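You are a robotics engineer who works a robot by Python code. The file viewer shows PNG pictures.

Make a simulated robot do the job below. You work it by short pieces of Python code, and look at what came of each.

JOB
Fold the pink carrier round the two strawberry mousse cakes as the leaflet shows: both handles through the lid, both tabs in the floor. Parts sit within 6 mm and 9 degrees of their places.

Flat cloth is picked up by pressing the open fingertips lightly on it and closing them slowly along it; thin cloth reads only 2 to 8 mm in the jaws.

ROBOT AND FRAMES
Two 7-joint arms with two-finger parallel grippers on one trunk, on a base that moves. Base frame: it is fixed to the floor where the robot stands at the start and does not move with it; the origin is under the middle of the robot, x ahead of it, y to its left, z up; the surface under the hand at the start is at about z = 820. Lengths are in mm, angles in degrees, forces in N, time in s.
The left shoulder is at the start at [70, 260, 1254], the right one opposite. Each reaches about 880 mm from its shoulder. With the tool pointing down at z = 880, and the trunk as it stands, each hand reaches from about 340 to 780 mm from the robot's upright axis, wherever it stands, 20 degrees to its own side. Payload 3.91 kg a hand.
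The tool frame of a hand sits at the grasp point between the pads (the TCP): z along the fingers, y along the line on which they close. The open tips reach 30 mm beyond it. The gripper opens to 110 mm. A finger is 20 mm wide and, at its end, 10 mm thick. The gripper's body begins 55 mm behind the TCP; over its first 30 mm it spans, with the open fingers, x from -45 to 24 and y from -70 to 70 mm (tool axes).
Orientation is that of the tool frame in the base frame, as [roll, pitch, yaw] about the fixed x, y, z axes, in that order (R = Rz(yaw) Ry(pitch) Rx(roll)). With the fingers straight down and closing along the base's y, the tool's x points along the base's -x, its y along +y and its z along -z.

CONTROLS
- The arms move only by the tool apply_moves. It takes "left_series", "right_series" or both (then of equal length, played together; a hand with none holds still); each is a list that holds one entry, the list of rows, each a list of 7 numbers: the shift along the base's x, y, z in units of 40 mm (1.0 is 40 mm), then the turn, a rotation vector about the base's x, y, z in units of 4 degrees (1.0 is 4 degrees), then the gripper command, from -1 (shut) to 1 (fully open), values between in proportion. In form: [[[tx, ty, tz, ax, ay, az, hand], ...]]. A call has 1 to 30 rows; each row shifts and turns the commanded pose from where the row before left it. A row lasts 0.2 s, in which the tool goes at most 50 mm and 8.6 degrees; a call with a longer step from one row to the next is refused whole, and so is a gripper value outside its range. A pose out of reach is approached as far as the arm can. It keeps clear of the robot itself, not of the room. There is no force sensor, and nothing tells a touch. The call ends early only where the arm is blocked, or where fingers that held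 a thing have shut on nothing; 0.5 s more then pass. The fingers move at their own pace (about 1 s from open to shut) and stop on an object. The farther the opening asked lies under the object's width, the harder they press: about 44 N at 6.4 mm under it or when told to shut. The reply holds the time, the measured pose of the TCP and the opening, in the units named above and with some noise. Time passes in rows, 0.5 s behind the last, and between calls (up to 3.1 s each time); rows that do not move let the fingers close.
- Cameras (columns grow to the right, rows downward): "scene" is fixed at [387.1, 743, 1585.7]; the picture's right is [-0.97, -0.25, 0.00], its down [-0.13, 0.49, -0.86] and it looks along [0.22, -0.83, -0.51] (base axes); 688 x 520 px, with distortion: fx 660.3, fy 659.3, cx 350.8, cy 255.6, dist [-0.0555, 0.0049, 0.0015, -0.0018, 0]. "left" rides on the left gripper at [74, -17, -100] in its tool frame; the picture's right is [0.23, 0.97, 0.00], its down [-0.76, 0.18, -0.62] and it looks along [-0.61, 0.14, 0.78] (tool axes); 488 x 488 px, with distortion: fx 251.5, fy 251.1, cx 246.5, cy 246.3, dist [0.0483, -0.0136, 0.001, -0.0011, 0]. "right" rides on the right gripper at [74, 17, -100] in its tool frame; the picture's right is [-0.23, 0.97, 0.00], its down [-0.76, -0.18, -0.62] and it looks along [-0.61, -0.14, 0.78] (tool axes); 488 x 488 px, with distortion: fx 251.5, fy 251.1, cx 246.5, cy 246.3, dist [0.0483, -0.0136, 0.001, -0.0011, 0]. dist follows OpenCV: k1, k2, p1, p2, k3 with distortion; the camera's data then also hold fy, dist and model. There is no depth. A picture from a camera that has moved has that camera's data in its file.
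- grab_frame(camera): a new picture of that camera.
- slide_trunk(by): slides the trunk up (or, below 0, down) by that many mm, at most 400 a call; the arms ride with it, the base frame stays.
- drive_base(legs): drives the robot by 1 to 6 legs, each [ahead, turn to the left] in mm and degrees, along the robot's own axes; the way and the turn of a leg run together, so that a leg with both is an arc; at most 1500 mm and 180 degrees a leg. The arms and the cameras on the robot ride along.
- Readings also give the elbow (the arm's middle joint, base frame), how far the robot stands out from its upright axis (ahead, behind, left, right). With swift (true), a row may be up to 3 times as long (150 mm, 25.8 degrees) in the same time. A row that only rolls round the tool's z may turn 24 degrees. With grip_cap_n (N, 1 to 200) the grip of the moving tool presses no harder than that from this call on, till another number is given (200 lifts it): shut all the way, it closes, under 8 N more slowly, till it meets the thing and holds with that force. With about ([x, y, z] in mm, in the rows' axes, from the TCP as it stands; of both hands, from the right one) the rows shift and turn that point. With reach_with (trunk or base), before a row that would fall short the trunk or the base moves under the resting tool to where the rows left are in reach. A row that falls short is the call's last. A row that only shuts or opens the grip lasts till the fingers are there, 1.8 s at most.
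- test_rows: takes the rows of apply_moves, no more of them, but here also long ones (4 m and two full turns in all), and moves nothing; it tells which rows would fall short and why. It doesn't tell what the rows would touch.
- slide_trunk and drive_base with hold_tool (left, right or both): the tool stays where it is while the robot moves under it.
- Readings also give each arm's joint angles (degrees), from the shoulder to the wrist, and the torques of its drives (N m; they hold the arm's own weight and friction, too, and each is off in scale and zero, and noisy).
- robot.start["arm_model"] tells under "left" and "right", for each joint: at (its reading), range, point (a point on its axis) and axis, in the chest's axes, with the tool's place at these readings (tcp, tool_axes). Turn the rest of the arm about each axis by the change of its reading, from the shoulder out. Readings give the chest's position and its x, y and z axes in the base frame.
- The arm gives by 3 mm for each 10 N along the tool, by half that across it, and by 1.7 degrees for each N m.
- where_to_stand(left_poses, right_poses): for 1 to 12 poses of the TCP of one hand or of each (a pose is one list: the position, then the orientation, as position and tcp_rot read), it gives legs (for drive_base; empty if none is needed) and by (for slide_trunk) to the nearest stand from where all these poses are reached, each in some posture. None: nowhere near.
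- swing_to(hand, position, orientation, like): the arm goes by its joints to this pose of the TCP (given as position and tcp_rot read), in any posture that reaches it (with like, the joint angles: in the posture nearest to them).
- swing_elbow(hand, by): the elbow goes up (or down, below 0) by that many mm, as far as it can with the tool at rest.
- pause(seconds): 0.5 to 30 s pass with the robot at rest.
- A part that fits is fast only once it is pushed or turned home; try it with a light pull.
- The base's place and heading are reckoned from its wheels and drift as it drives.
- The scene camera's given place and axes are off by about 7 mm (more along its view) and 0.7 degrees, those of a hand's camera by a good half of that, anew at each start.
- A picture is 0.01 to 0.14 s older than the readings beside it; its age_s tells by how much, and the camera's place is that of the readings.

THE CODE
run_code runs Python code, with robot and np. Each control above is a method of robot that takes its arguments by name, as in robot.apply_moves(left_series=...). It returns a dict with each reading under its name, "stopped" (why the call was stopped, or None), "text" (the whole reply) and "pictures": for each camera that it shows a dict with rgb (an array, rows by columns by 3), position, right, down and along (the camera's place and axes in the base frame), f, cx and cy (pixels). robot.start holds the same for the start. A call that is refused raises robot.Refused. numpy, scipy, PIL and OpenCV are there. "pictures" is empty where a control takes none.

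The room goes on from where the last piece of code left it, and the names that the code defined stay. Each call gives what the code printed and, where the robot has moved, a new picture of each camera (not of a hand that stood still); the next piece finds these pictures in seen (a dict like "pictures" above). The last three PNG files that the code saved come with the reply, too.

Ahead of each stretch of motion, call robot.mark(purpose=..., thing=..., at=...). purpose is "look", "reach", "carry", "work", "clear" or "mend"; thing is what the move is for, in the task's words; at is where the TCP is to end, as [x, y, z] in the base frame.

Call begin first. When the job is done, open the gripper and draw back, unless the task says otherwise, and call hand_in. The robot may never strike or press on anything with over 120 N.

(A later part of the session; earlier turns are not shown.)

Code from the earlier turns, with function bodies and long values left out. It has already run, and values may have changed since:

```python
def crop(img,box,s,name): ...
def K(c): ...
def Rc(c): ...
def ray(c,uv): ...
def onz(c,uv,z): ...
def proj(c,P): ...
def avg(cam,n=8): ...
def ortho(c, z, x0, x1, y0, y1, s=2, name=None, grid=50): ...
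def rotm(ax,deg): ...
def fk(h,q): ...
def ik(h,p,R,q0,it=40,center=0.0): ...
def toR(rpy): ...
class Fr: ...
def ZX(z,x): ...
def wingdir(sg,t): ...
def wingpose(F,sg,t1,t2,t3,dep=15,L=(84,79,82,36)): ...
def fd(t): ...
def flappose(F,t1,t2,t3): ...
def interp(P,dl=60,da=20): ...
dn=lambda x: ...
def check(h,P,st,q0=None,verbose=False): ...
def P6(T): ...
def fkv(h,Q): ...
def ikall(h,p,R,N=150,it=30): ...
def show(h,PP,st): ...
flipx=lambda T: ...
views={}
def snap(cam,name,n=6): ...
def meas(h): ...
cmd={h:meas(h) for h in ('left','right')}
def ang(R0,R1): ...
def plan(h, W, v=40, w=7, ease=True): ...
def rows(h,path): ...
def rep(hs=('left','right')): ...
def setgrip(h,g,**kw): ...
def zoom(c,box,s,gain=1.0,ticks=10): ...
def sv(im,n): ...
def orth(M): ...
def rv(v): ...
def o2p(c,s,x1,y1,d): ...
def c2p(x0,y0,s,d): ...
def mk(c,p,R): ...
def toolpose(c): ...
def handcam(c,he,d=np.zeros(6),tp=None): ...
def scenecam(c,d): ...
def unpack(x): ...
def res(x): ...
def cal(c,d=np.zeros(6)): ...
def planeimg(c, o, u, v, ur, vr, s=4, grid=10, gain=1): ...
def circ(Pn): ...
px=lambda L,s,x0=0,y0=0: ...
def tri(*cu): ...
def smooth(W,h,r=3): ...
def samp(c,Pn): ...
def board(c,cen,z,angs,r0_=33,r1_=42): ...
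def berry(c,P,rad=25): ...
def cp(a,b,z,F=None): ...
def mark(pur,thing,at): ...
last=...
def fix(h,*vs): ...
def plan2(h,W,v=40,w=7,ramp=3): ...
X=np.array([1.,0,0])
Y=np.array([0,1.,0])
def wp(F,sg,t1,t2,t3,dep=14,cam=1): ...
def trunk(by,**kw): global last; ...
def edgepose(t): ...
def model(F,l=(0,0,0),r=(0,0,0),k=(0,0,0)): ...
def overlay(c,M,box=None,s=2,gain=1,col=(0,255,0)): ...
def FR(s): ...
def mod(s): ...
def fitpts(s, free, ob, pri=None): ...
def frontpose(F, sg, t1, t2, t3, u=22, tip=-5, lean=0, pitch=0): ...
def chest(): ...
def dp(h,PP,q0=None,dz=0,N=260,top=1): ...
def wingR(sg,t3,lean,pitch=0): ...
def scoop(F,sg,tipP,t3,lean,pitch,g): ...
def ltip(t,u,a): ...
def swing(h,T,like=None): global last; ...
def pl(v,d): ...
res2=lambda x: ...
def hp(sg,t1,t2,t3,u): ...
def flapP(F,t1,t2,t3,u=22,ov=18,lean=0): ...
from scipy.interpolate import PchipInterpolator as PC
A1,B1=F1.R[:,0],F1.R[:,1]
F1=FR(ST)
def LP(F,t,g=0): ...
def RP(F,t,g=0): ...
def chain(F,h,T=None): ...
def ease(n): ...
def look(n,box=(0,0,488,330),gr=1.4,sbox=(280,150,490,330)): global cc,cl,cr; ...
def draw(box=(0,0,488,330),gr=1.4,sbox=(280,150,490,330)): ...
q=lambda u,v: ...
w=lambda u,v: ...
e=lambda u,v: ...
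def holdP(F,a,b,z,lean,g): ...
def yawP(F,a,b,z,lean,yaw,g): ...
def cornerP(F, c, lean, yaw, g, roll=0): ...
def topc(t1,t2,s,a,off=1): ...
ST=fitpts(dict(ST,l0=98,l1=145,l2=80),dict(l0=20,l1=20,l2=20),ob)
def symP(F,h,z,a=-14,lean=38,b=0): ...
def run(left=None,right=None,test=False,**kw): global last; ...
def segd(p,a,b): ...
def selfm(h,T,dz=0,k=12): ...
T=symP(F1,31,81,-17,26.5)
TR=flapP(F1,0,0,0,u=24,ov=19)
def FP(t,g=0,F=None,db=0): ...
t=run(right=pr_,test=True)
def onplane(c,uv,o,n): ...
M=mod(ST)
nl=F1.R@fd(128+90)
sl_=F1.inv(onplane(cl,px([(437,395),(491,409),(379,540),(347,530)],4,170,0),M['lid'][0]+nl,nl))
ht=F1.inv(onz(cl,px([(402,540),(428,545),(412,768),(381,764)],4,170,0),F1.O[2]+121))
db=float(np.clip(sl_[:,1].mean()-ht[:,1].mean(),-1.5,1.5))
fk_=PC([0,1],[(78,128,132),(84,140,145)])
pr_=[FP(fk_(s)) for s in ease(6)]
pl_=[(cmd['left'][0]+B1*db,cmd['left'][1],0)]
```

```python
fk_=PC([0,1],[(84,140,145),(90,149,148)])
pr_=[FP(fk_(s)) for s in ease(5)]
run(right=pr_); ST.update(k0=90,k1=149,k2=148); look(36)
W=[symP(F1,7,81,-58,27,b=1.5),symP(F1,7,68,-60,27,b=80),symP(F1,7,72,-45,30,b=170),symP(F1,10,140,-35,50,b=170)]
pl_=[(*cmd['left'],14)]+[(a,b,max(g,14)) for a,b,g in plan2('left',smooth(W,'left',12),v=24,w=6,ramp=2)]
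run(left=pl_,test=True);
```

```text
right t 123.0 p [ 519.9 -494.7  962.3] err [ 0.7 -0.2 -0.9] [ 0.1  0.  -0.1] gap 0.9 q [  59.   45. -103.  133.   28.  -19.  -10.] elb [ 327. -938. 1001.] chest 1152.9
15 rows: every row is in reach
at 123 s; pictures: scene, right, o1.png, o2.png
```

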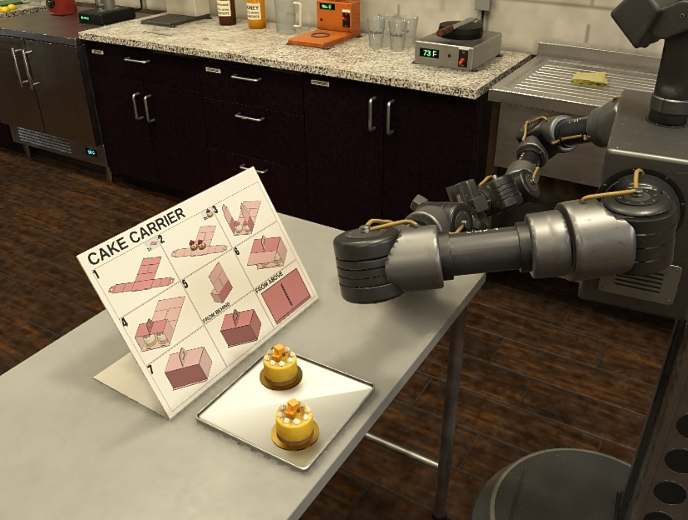

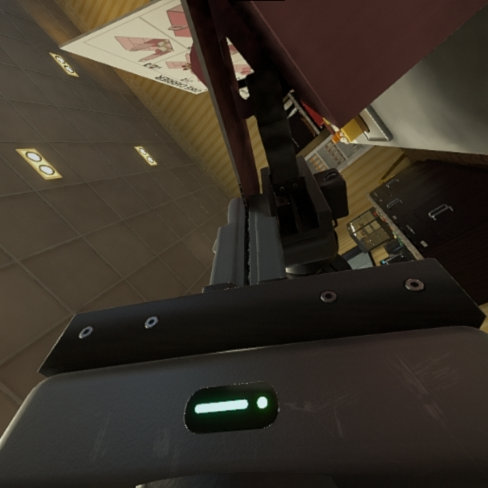

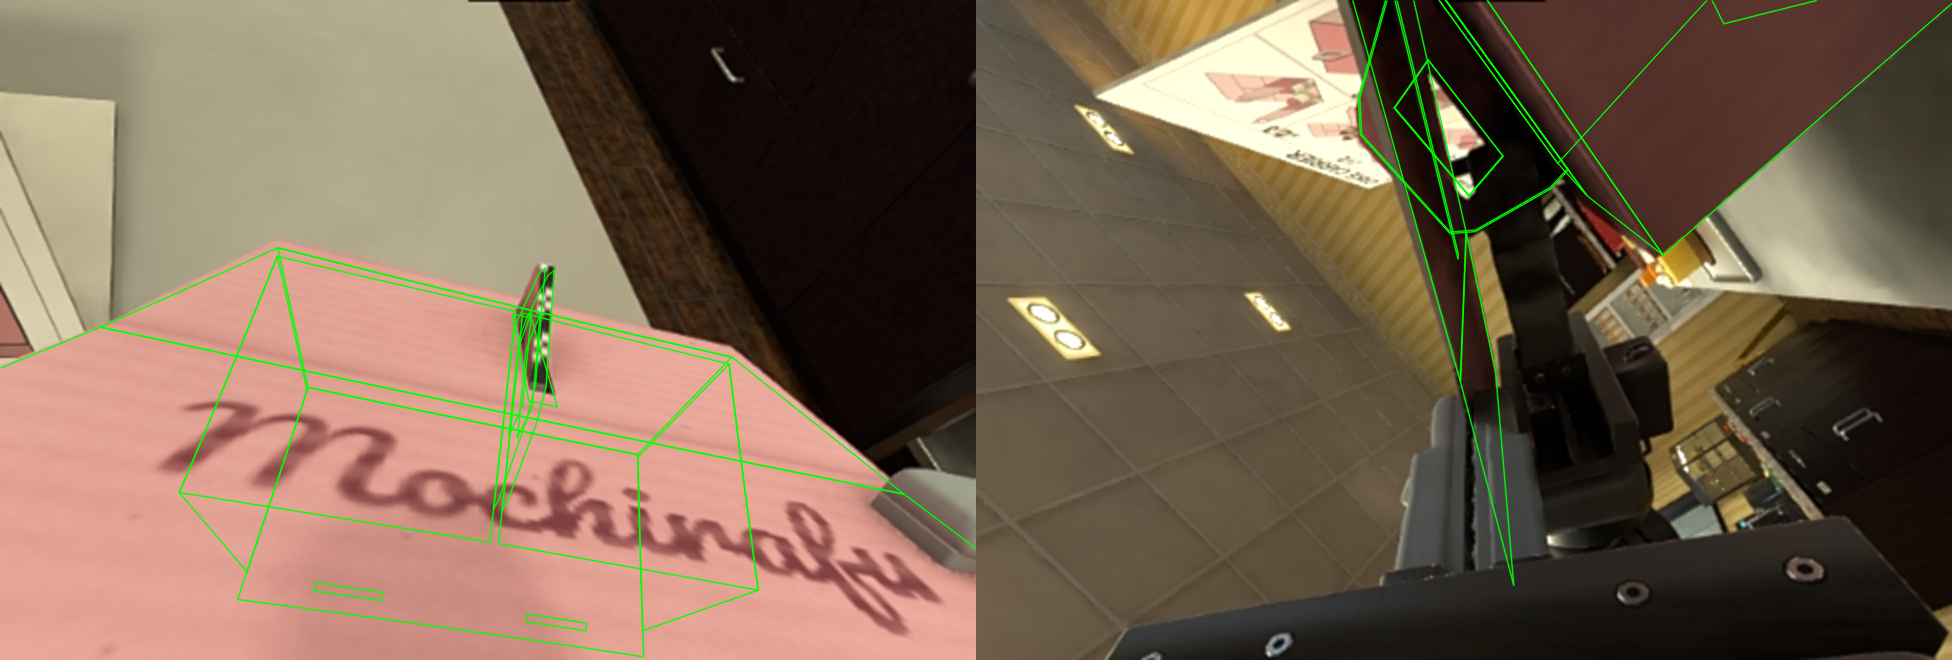

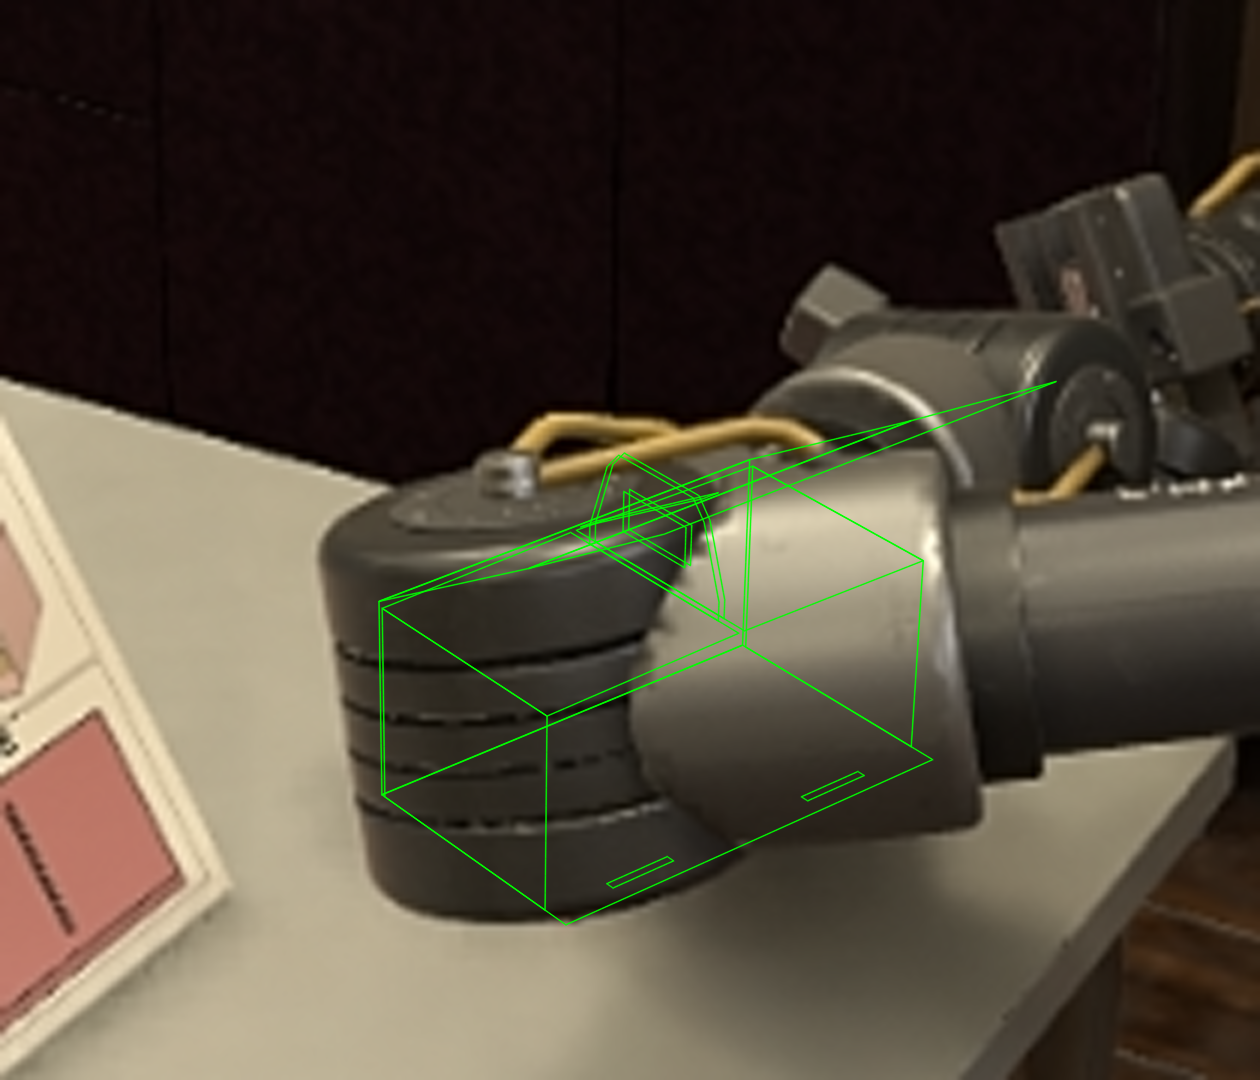

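```python
W=[symP(F1,7,81,-63,27,b=1.5),symP(F1,7,70,-65,27,b=90),symP(F1,7,74,-50,30,b=172),symP(F1,14,135,-35,50,b=165)]
pl_=[(*cmd['left'],14)]+[(a,b,max(g,14)) for a,b,g in plan2('left',smooth(W,'left',10),v=24,w=6,ramp=2)]
bs=[F1.inv(a)[1] for a,b,g in pl_]; print(np.round(bs))
i0=next(i for i,b in enumerate(bs) if b>5); i1=next(i for i,b in enumerate(bs) if b>150)
f1_=PC([0,1],[(90,149,148),(90,154,152)]); f2_=PC([0,1],[(90,154,152),(90,174,186)])
pr_=[FP(f1_(0))]*i0+[FP(f1_(s)) for s in ease(i1-i0+1)]+[FP(f2_(s)) for s in ease(9)]
t=run(left=pl_,right=pr_,test=True)
if 'short' not in t['text']:
    mark('work','lid of the pink carrier',pr_[-1][0])
    run(left=pl_,right=pr_); ST.update(k0=90,k1=174,k2=186); look(37)
```

```text
[  2.   2.   2.   5.  26.  48.  71.  93. 115. 137. 159. 171. 169. 167. 166. 165.]
20 rows: every row is in reach
left t 128.5 p [ 686.5 -293.4  986.1] err [-1.2  0.2  1. ] [-0.5 -0.  -0.2] gap 28.1 q [ 84.  42. -69. 120. -78. -25. -47.] elb [ 540.   36. 1131.] chest 1151.7
right t 128.5 p [ 506.5 -483.4  907.5] err [ 0.5  0.7 -0.8] [ 0.  -0.  -0.1] gap 0.9 q [  52.   42. -105.  128.   33.  -14.  -55.] elb [ 315. -921.  961.] chest 1151.7
at 129 s; pictures: scene, right, left, o1.png, o2.png
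```

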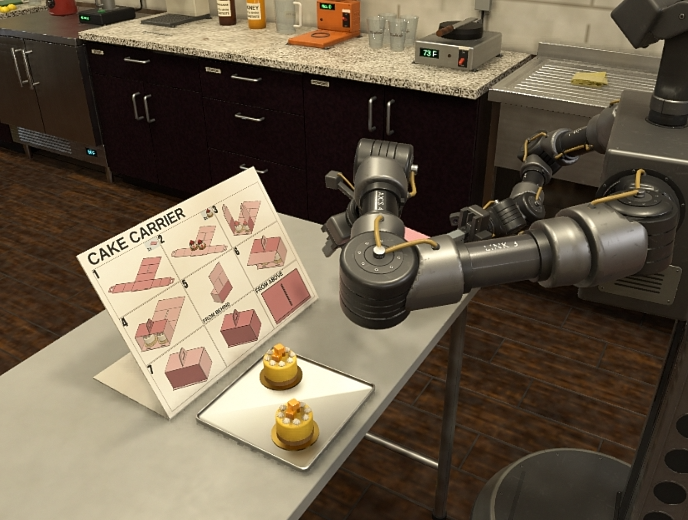

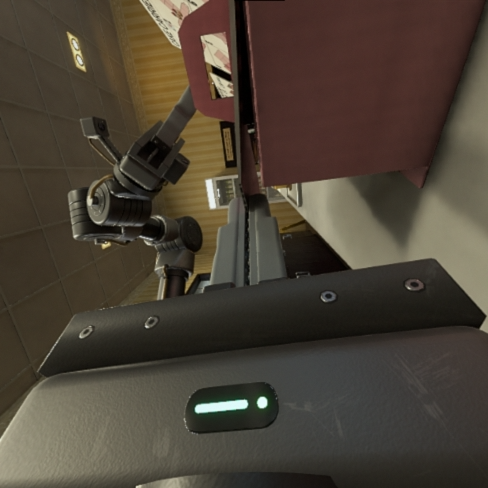

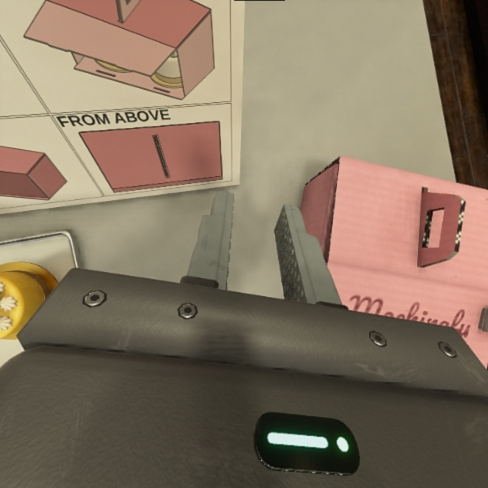

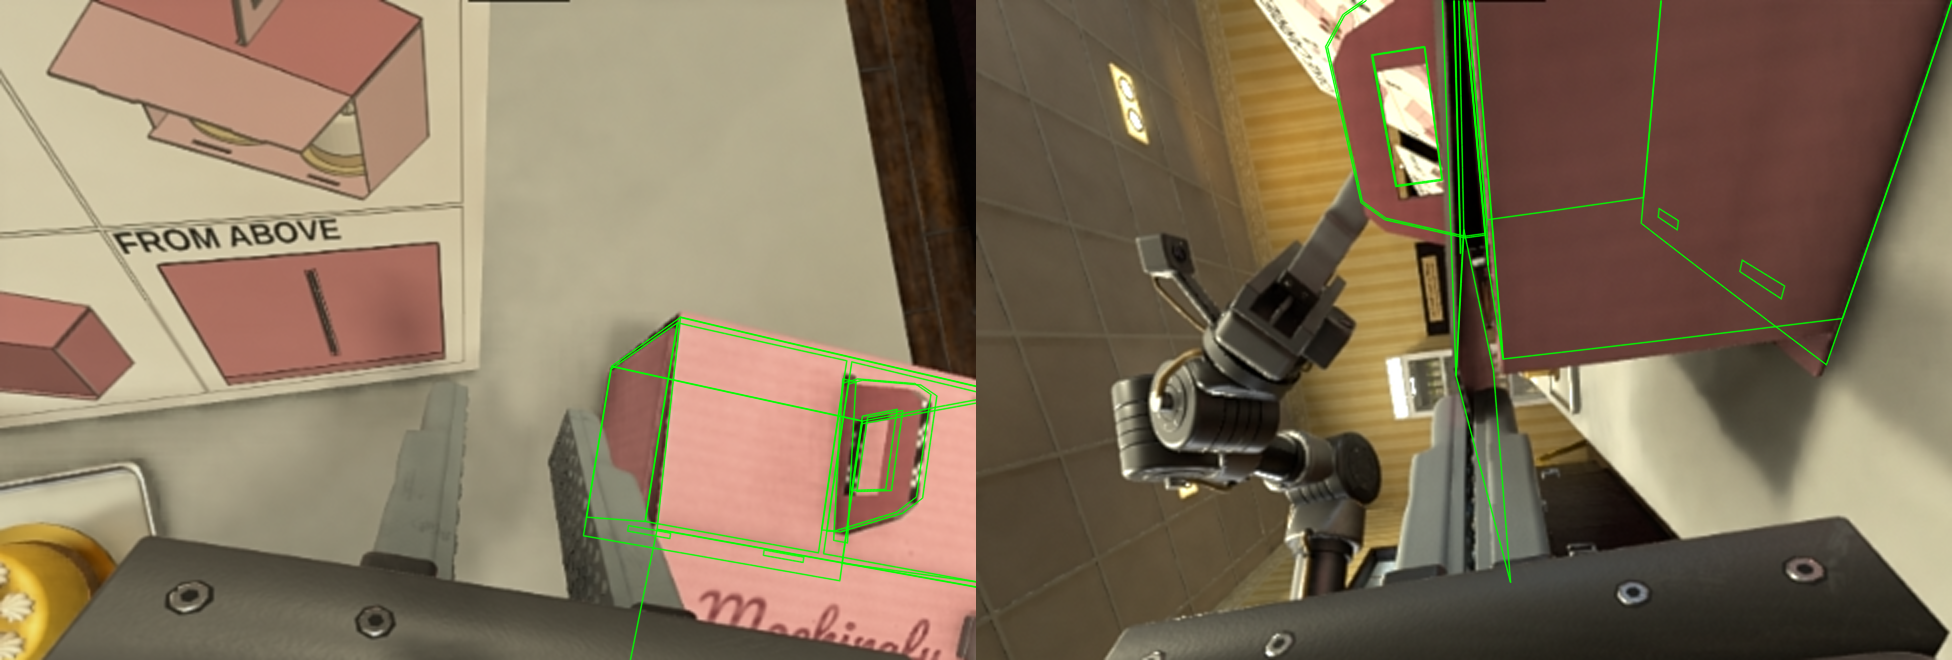

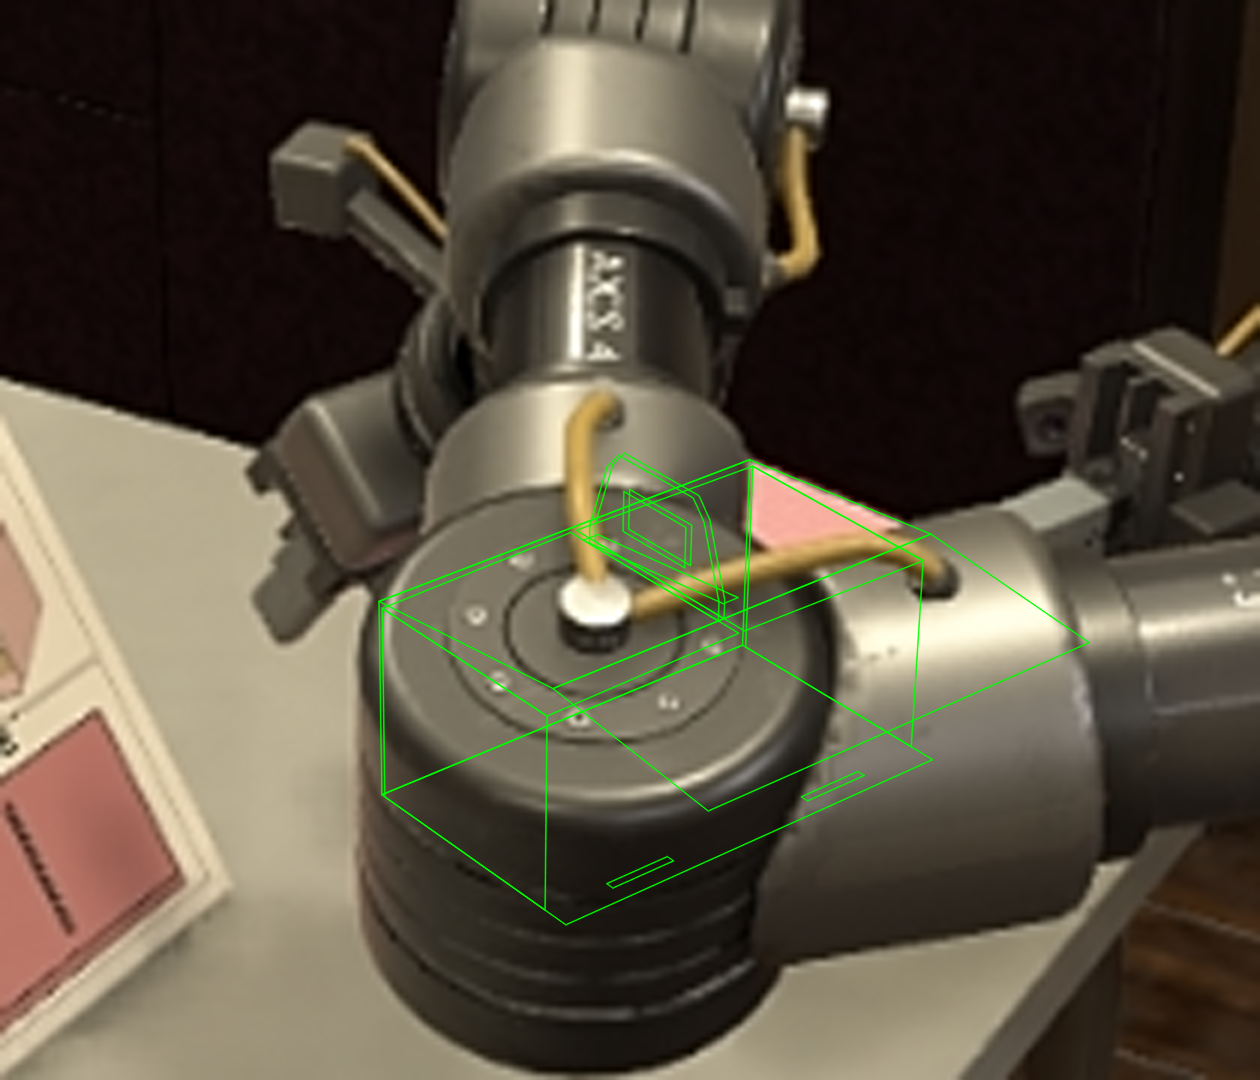

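```python
W=[symP(F1,14,146,-32,52,b=40),symP(F1,14,140,-30,55,b=0.8),symP(F1,14,85,-30,55,b=0.8)]
pl_=plan2('left',smooth(W,'left',12),v=24,w=6,ramp=3); pl_=[(a,b,28) for a,b,g in pl_]
f2_=PC([0,1],[(90,174,186),(90.3,177.5,200)])
pr_=[FP(f2_(s)) for s in ease(8)]
t=run(left=pl_,right=pr_,test=True)
if 'short' not in t['text']:
    mark('work','lid of the pink carrier',pl_[-1][0])
    run(left=pl_,right=pr_); ST.update(k0=90,k1=177.5,k2=200); look(38)
    print(last['left_joint torques'])
```

```text
13 rows: every row is in reach
left t 131.6 p [ 592.6 -429.7  937. ] err [ 0. -2.  1.] [-0.2  0.2 -0.1] gap 28.1 q [ 103.   14. -104.  124.  -67.  -30.  -11.] elb [ 581. -136. 1228.] chest 1151.7
right t 131.6 p [ 506.6 -485.6  896.4] err [ 0.3 -1.2 -0.3] [ 0.1  0.3 -0. ] gap 0.9 q [  51.   42. -106.  127.   34.  -12.  -69.] elb [ 312. -917.  960.] chest 1151.7
[21.57, 1.8, 7.05, -1.01, 0.45, -0.64, -0.24]
at 132 s; pictures: scene, right, left, o1.png, o2.png
```

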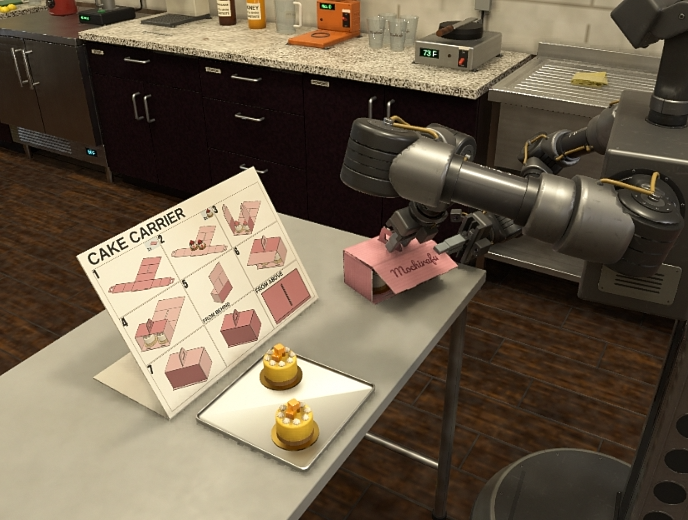

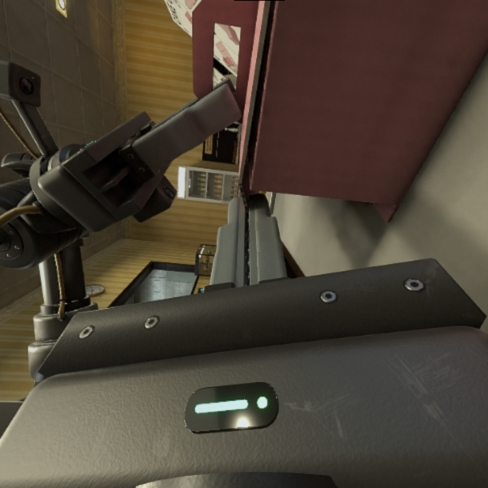

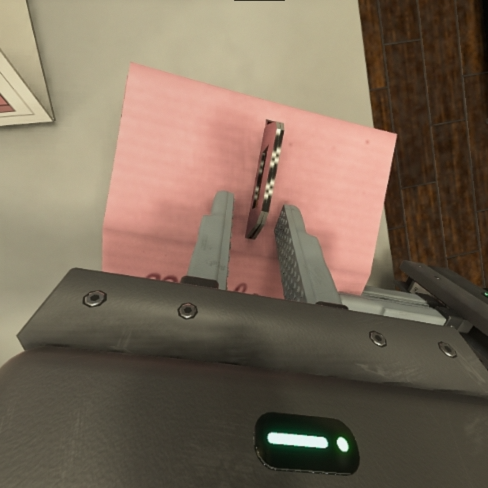

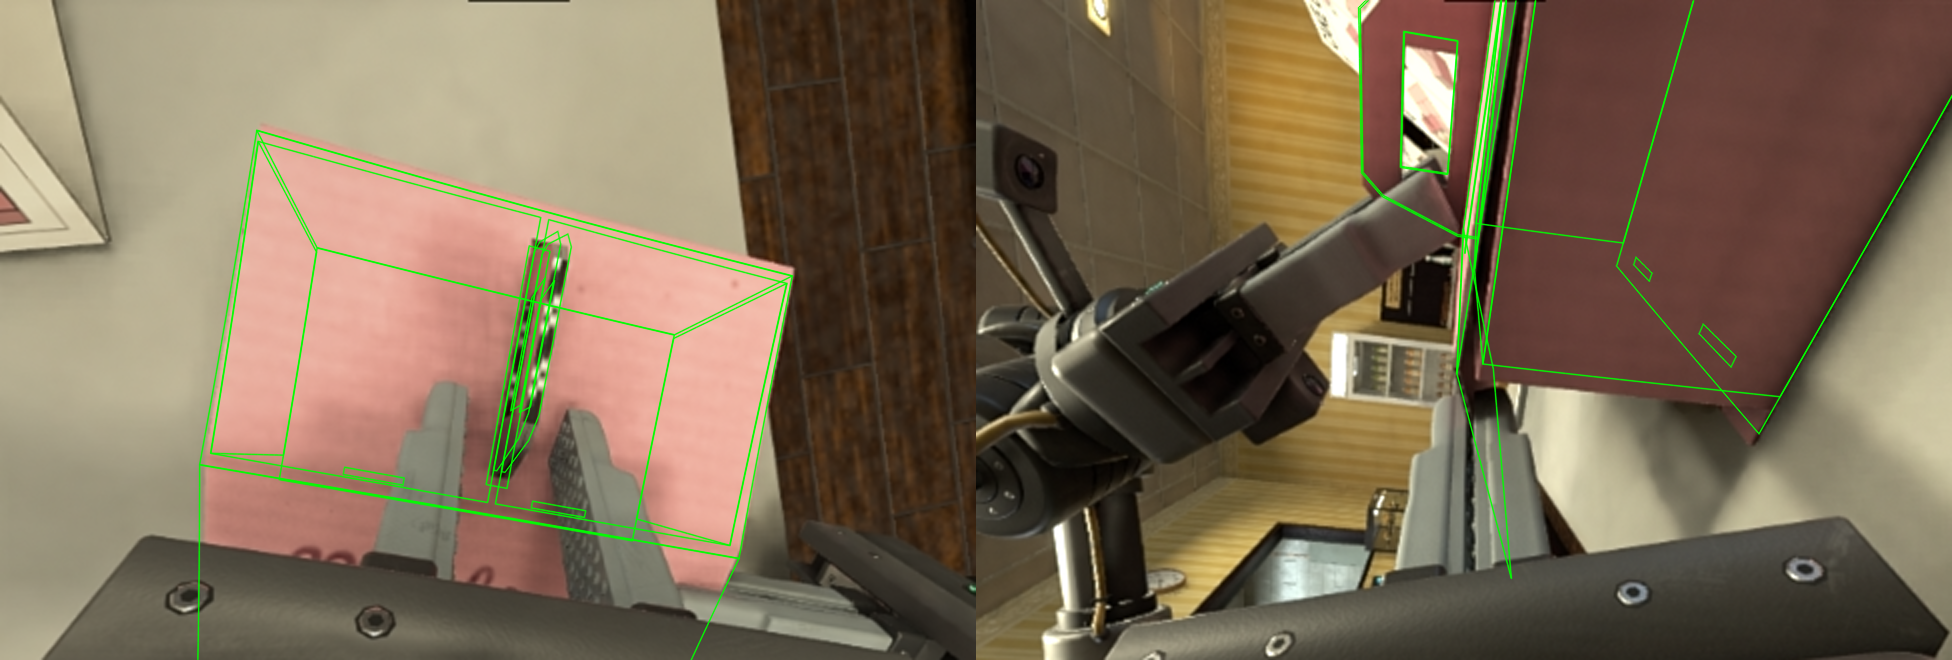

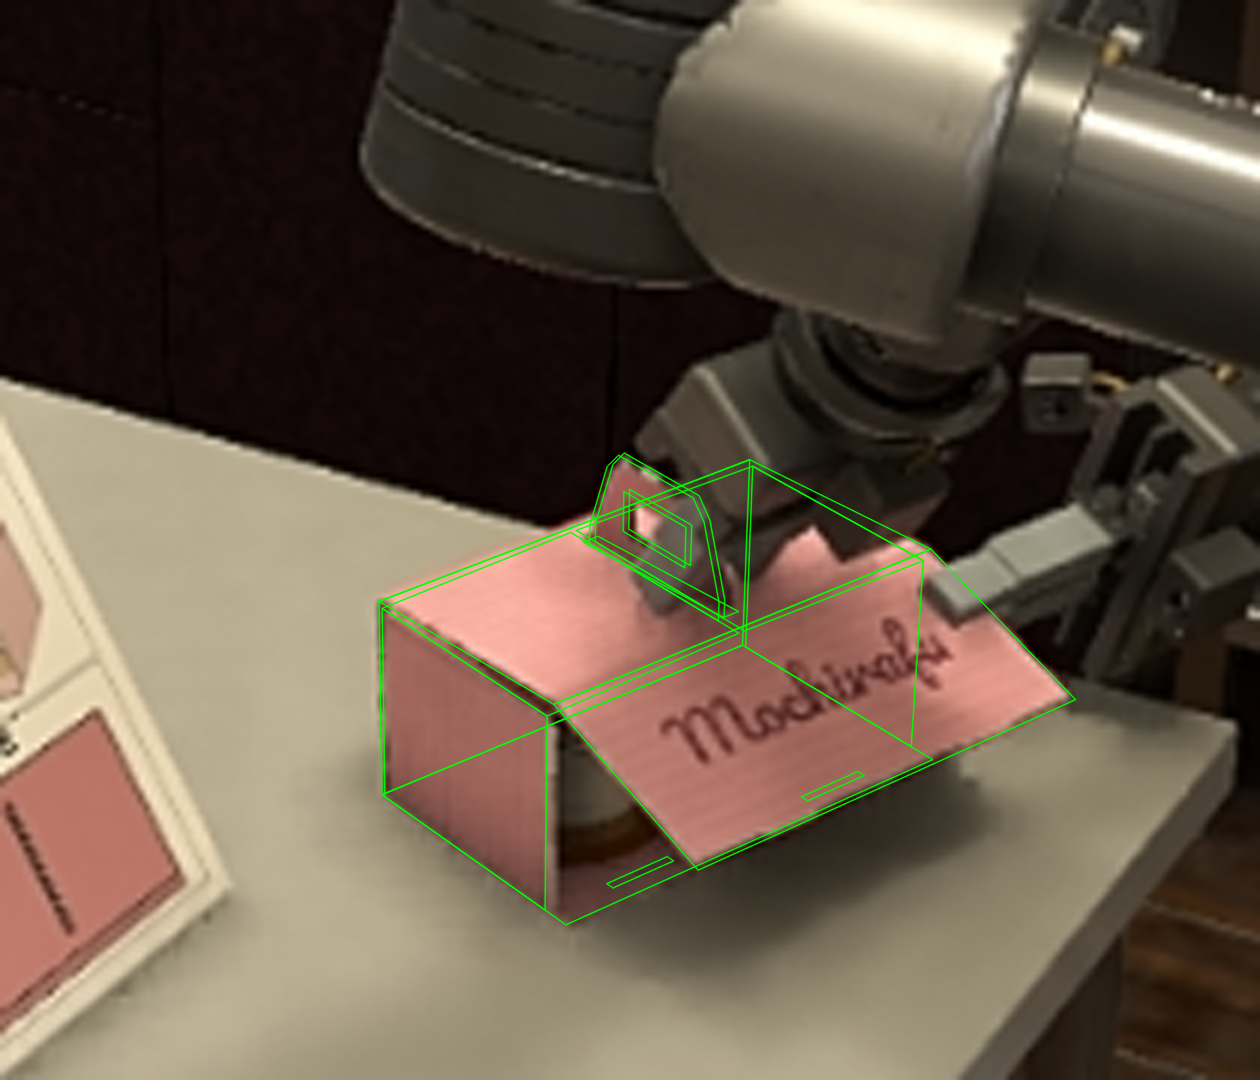

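```python
TIP=np.array([[x,y*w_,z] for x in (-10,10) for y in (-1,1) for w_,z in ((9.7,30.5),(14.7,4))])
def pushP(t3,hinge=(-49,84.5),u=48,b=-55,gap=0):
    f=np.clip((t3-195)/60,0,1); R=ZX(np.array([0.15,0.93,-0.33])*(1-f)+np.array([0.52,0.74,-0.43])*f,np.array([0.7,0,0.7])*(1-f)+np.array([-0.1,0,1])*f)
    n=fd(t3-90); rel=(TIP-[0,0,28])@R.T
    c=np.array([hinge[0],b,hinge[1]])+u*fd(t3)+n*(1+gap-(rel@n).min())
    return (*F1.T(c-28*R[:,2],R),0)
p,R=cmd['right']; n0=F1.R@fd(110)
W=[(p-B1*28,R,12),(*pushP(195,b=-98,gap=12)[:2],0),pushP(195,gap=8)]+[pushP(t) for t in (205,215,225,235,245,252,258)]
pr_=[(p,R,12)]+plan2('right',smooth(W[:4],'right',8)+W[4:],v=13,w=7,ramp=2)
t=run(right=pr_,test=True)
if 'short' not in t['text']:
    mark('work','front of the pink carrier',pr_[-1][0])
    run(right=pr_); ST.update(k2=258); look(39)
    print(last['left_joint torques'])
```

```text
20 rows: right hand would fall short: row 9, 19, 20 (row 9: joint 4 at its end (1 is at the shoulder); short by 10.0 mm and 5.0 degrees; another posture of the arm reaches the last pose; with reach_with the robot looks for a place from which the rows are in reach)
at 132 s; pictures: scene
```

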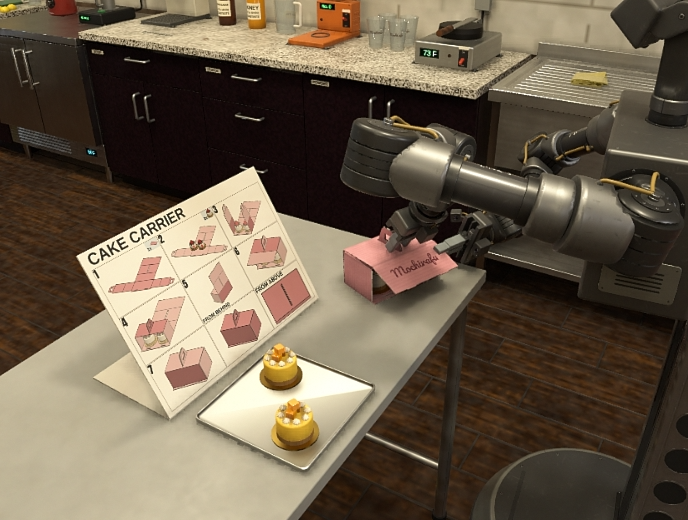

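```python
def pushP(t3,hinge=(-49,84.5),u=None,b=-55,gap=0):
    f=np.clip((t3-195)/60,0,1); R=ZX(np.array([0.0,1,-0.12])*(1-f)+np.array(ZE)*f,np.array([0.9,0,0.43])*(1-f)+np.array(XE)*f)
    u=u or 38+12*f
    n=fd(t3-90); rel=(TIP-[0,0,28])@R.T
    c=np.array([hinge[0],b,hinge[1]])+u*fd(t3)+n*(1+gap-(rel@n).min())
    return (*F1.T(c-28*R[:,2],R),0)
for ZE,XE in [((.52,.74,-.43),(.5,0,1)),((.35,.85,-.38),(0.2,0,1)),((.25,.9,-.36),(0,0,1))]:
    W=[(p-B1*28,R,12),(*pushP(195,b=-98,gap=10)[:2],0),pushP(195,gap=7)]+[pushP(t) for t in (205,215,225,235,245,252,258,270)]
    pr_=[(p,R,12)]+plan2('right',smooth(W[:4],'right',8)+W[4:],v=13,w=7,ramp=2)
    run(right=pr_,test=True); selfm('right',W[-1],k=4)
```

```text
19 rows: right hand would fall short: row 17 (row 17: joint 7 at its end (1 is at the shoulder); short by 6.0 mm and 6.0 degrees; another posture of the arm reaches the last pose; with reach_with the robot looks for a place from which the rows are in reach)
[  96.   -3. -145.  134.    4.  -95.  -21.] elb [  43. -248.  346.] cam-forearm 74.0
[ 53.  18. -83. 134. -64. -95. -25.] elb [  33. -396.  111.] cam-forearm 76.0
[ 40.  14. -66. 134. -82. -94. -26.] elb [ -17. -403.   54.] cam-forearm 77.0
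[  2.  -3. -56. 134.  64. -60. 155.] elb [-263. -414.  -45.] cam-forearm 191.0
19 rows: every row is in reach
[  99.  -12. -145.  134.  -55.  -95.   27.] elb [   8. -206.  360.] cam-forearm 85.0
[  45.   27. -103.  134.   57.  -59. -153.] elb [  15. -476.   78.] cam-forearm 186.0
[  -7.  -21.    3.  134.  -66.  -59. -147.] elb [-346. -355.  -24.] cam-forearm 184.0
[  -3.    3.  -24.  133.  -29.  -59. -149.] elb [-260. -466.  -49.] cam-forearm 184.0
21 rows: every row is in reach
[  76.   19. -145.  132.   74.  -52. -141.] elb [  86. -389.  217.] cam-forearm 183.0
[  24.   31.  -64.  132.    1.  -51. -142.] elb [ -52. -544.   29.] cam-forearm 184.0
[  -1.  -16.    7.  132.  -82.  -52. -143.] elb [-294. -363.  -34.] cam-forearm 184.0
[   0.    1.  -12.  132.  -57.  -52. -142.] elb [-240. -449.  -47.] cam-forearm 184.0
at 132 s; pictures: scene
```

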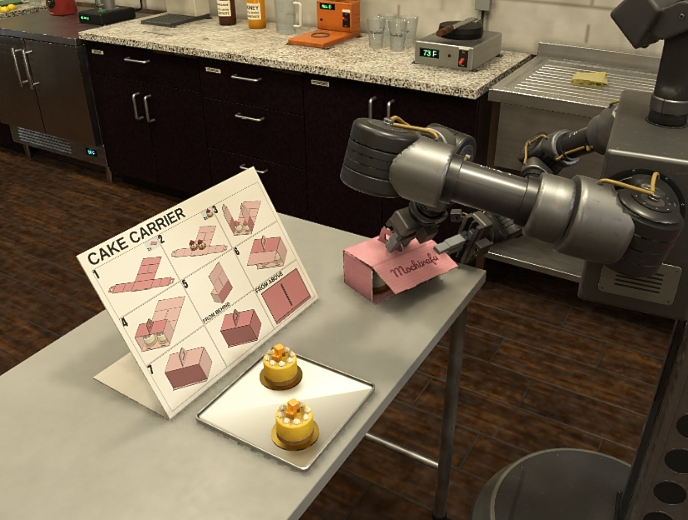

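```python
ZE,XE=(.25,.9,-.36),(0,0,1)
W=[(p-B1*28,R,12),(*pushP(195,b=-98,gap=10)[:2],0),pushP(195,gap=7)]+[pushP(t) for t in (205,215,225,235,245,252,258)]
pr_=[(p,R,12)]+plan2('right',smooth(W[:4],'right',8)+W[4:],v=12,w=6,ramp=2)
t=run(right=pr_,test=True)
if 'short' not in t['text']:
    mark('work','front of the pink carrier',pr_[-1][0])
    run(right=pr_); ST.update(k2=258); look(39)
    print(last['left_joint torques'])
    sv(np.hstack([zoom(cr,(130,20,400,300),3.5,1.6,0),zoom(cc,(335,215,455,313),10,1,0)]),'o3.png')
```

```text
22 rows: every row is in reach
right t 136.7 p [ 508.3 -467.6  879. ] err [-3.7 -0.1 10.2] [ 2.1 -1.3 -0.2] gap 0.9 q [  46.   33. -100.  134.   38.  -51. -148.] elb [ 331. -872.  923.] chest 1152.7
[20.77, -4.17, 10.03, 1.3, 3.23, 0.09, -0.08]
at 137 s; pictures: scene, right, left, o1.png, o2.png
```

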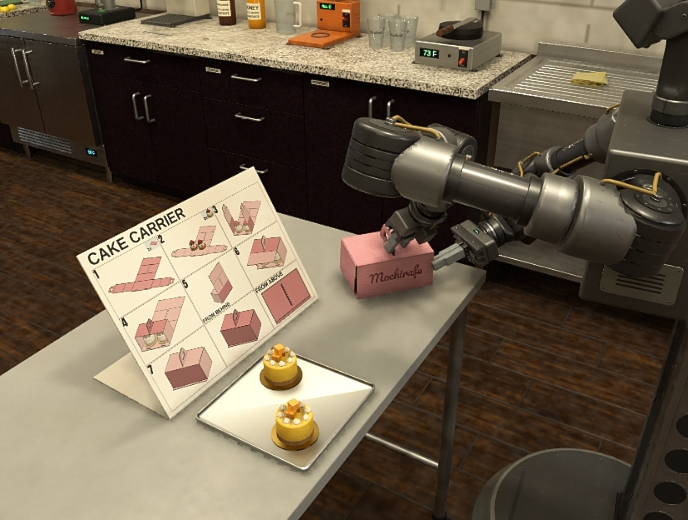

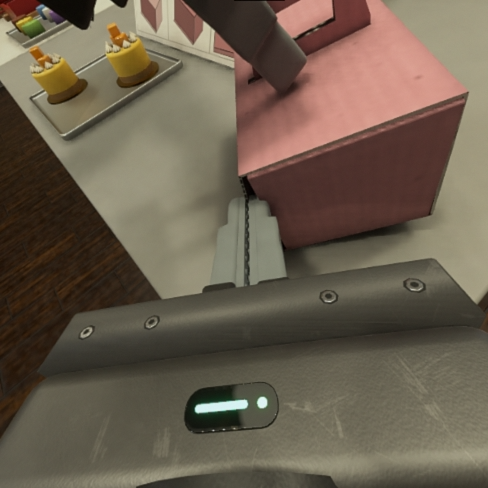

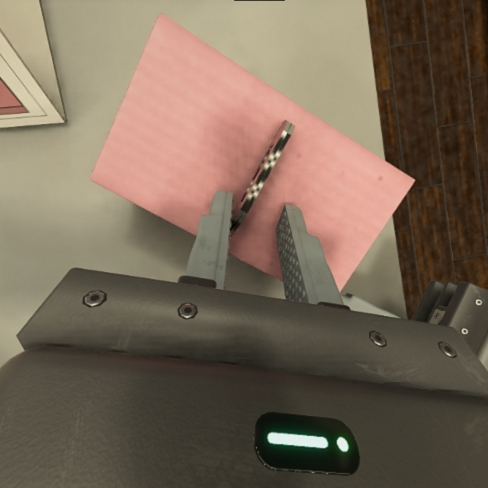

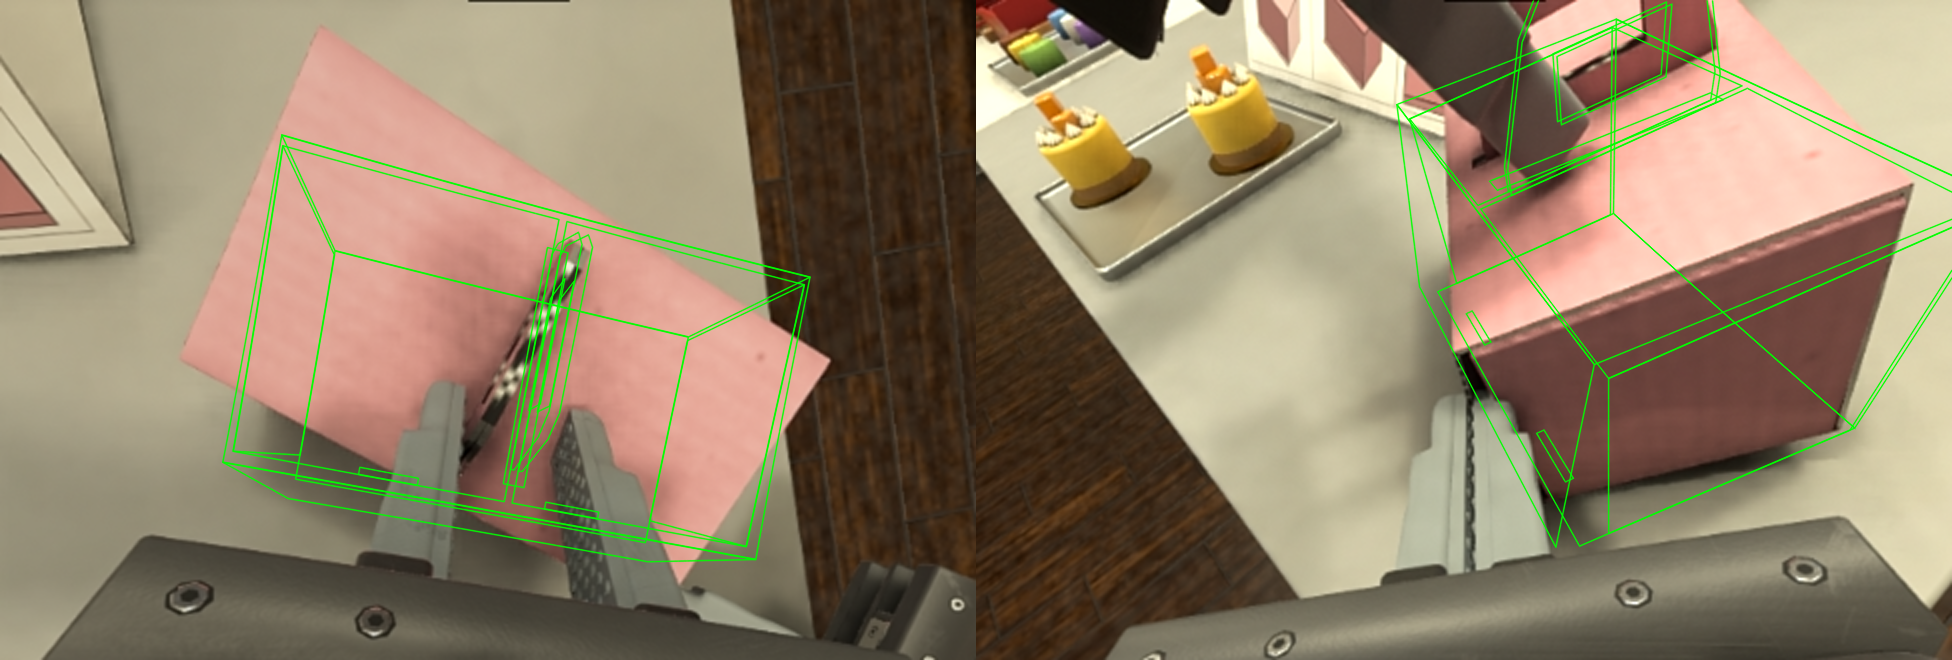

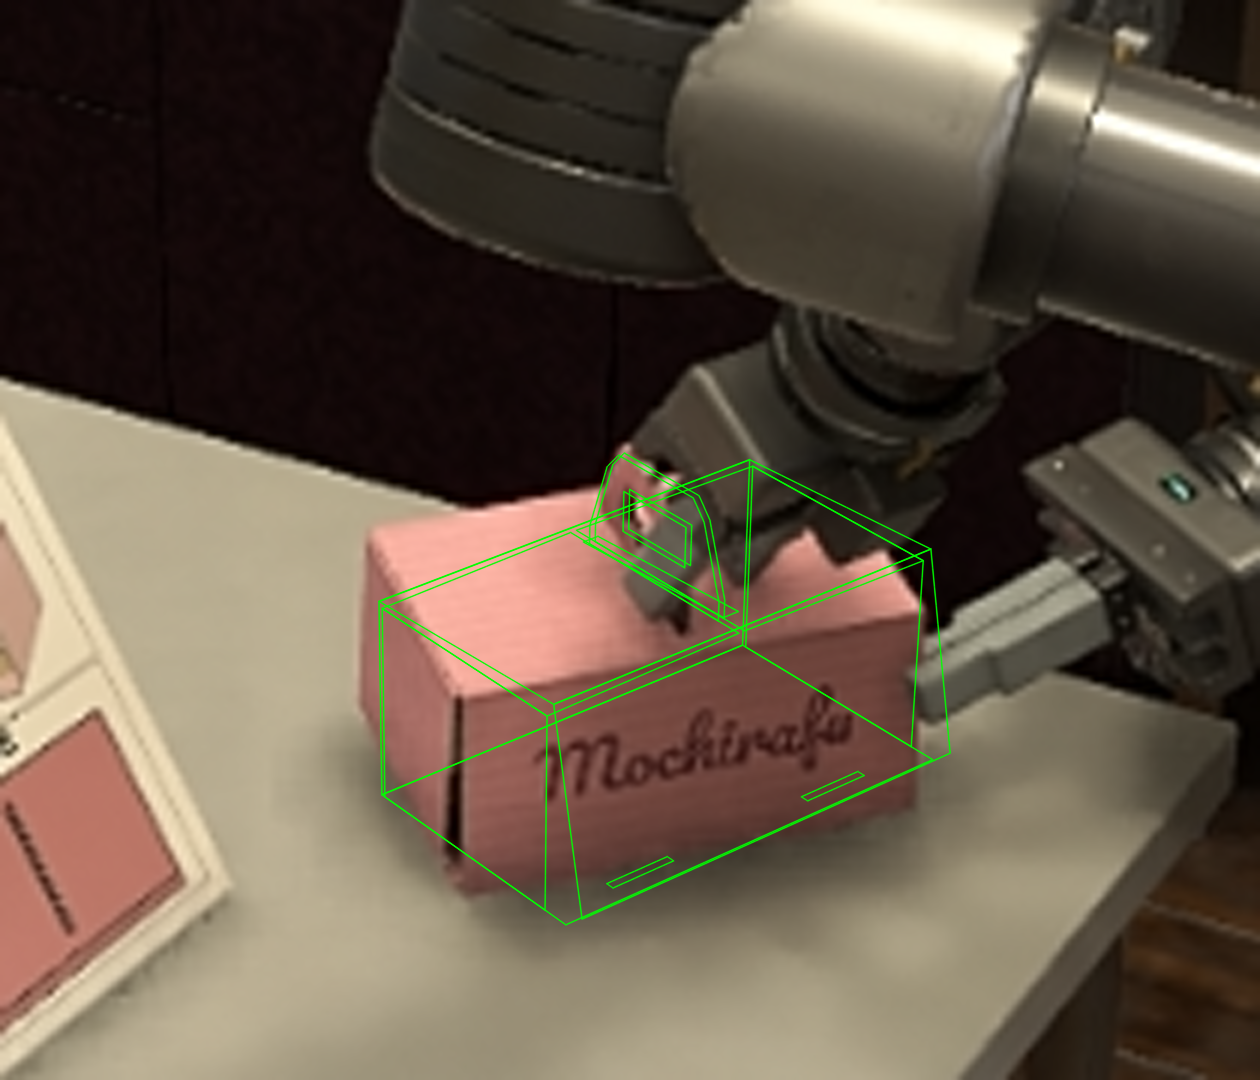

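```python
def FR(s):
    F=Fr([s['x'],s['y'],s['z']],s['h']); F.R=F.R@rotm(Y,s.get('pit',0))@rotm(X,s.get('rol',0)); return F
ST0=dict(ST); rep(); print(last['right_joint torques'])
ob=[(cl,'lid',0,w(320,26)),(cl,'lid',1,w(181,357)),(cl,'lid',3,w(831,360)),(cl,'lid',2,w(675,592)),(cl,'lhan',3,w(572,262)),
    (cr,'lid',2,e(1453,353)),(cr,'lid',3,e(1913,184)),(cr,'floor',2,e(1842,428)),(cr,'lid',1,e(1446,100)),
    (cc,'lid',0,q(369,528)),(cc,'lid',1,q(464,695)),(cc,'lid',2,q(923,607)),(cc,'floor',3,q(359,709)),(cc,'front',1,q(468,897)),(cc,'front',2,q(916,806)),(cc,'ltop',3,q(451,698))]
ST=fitpts(dict(ST,pit=0,rol=0,h=-52),dict(x=30,y=30,z=20,h=20,pit=20,rol=20,k0=2,k1=3,k2=15),ob)
Fx=FR(ST); M=mod(ST); print('floor',M['floor'].round(1),'front',M['front'].round(1))
p_,R_=toolpose(cr); print('rtip',Fx.inv(p_+TIP@R_.T).round(1)); p_,R_=toolpose(cl); print('ltip',Fx.inv(p_+np.array([[-10,-14,30],[-10,14,30]])@R_.T).round(1))
draw(); sv(np.hstack([zoom(cr,(190,130,330,270),7,2.0,0),zoom(cc,(335,215,455,313),10,1,0)]),'o3.png')
```

```text
left t 136.7 p [ 594.9 -423.7  937.8] err [2.3 4.  1.8] [ 0.3 -0.6  0.2] gap 29.4 q [ 103.   14. -104.  124.  -68.  -30.  -11.] elb [ 578. -132. 1232.] chest 1152.7
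right t 136.7 p [ 508.3 -467.6  879. ] err [-3.7 -0.1 10.2] [ 2.1 -1.3 -0.2] gap 0.9 q [  46.   33. -100.  134.   38.  -51. -148.] elb [ 331. -872.  923.] chest 1152.7
[7.52, 7.34, 0.62, -2.57, -0.87, -2.56, -0.39]
{'x': (633.4, 0.4), 'y': (-457.1, 0.4), 'z': (829.6, 0.4), 'h': (-55.6, 0.2), 'pit': (-9.9, 0.3), 'rol': (-0.5, 0.2), 'k0': (90.4, 0.3), 'k1': (180.0, 0.4), 'k2': (259.0, 1.6)} res [-0.3  0.  -0.7  1.7  1.6  0.7 -7.1 12.2 -1.  -0.5  0.9  0.2  1.2  0.3  0.1  1.6  0.9 -9.6 -0.5  0.6 -0.7  1.5  0.4  0.6 -0.1 -1.  -0.7  0.8  0.1 -0.3  0.7
  0.4]
floor [[ 672.8 -362.3  819.1]
 [ 530.7 -459.1  820.7]
 [ 588.8 -544.1  838.6]
 [ 730.9 -447.3  837. ]] front [[ 669.7 -356.4  899.1]
 [ 668.2 -355.5  820.1]
 [ 526.  -452.3  821.7]
 [ 527.5 -453.3  900.7]]
rtip [[ -66.8  -87.4   44.8]
 [ -69.2 -112.7   53.6]
 [ -47.7  -86.6   41.2]
 [ -40.3 -111.6   48.2]
 [ -63.5  -81.1   63.5]
 [ -65.9 -106.5   72.4]
 [ -44.4  -80.4   59.9]
 [ -37.1 -105.4   66.9]]
ltip [[-31.8   5.4  85.1]
 [-23.3 -21.2  83. ]]
at 137 s; pictures: o1.png, o2.png
```

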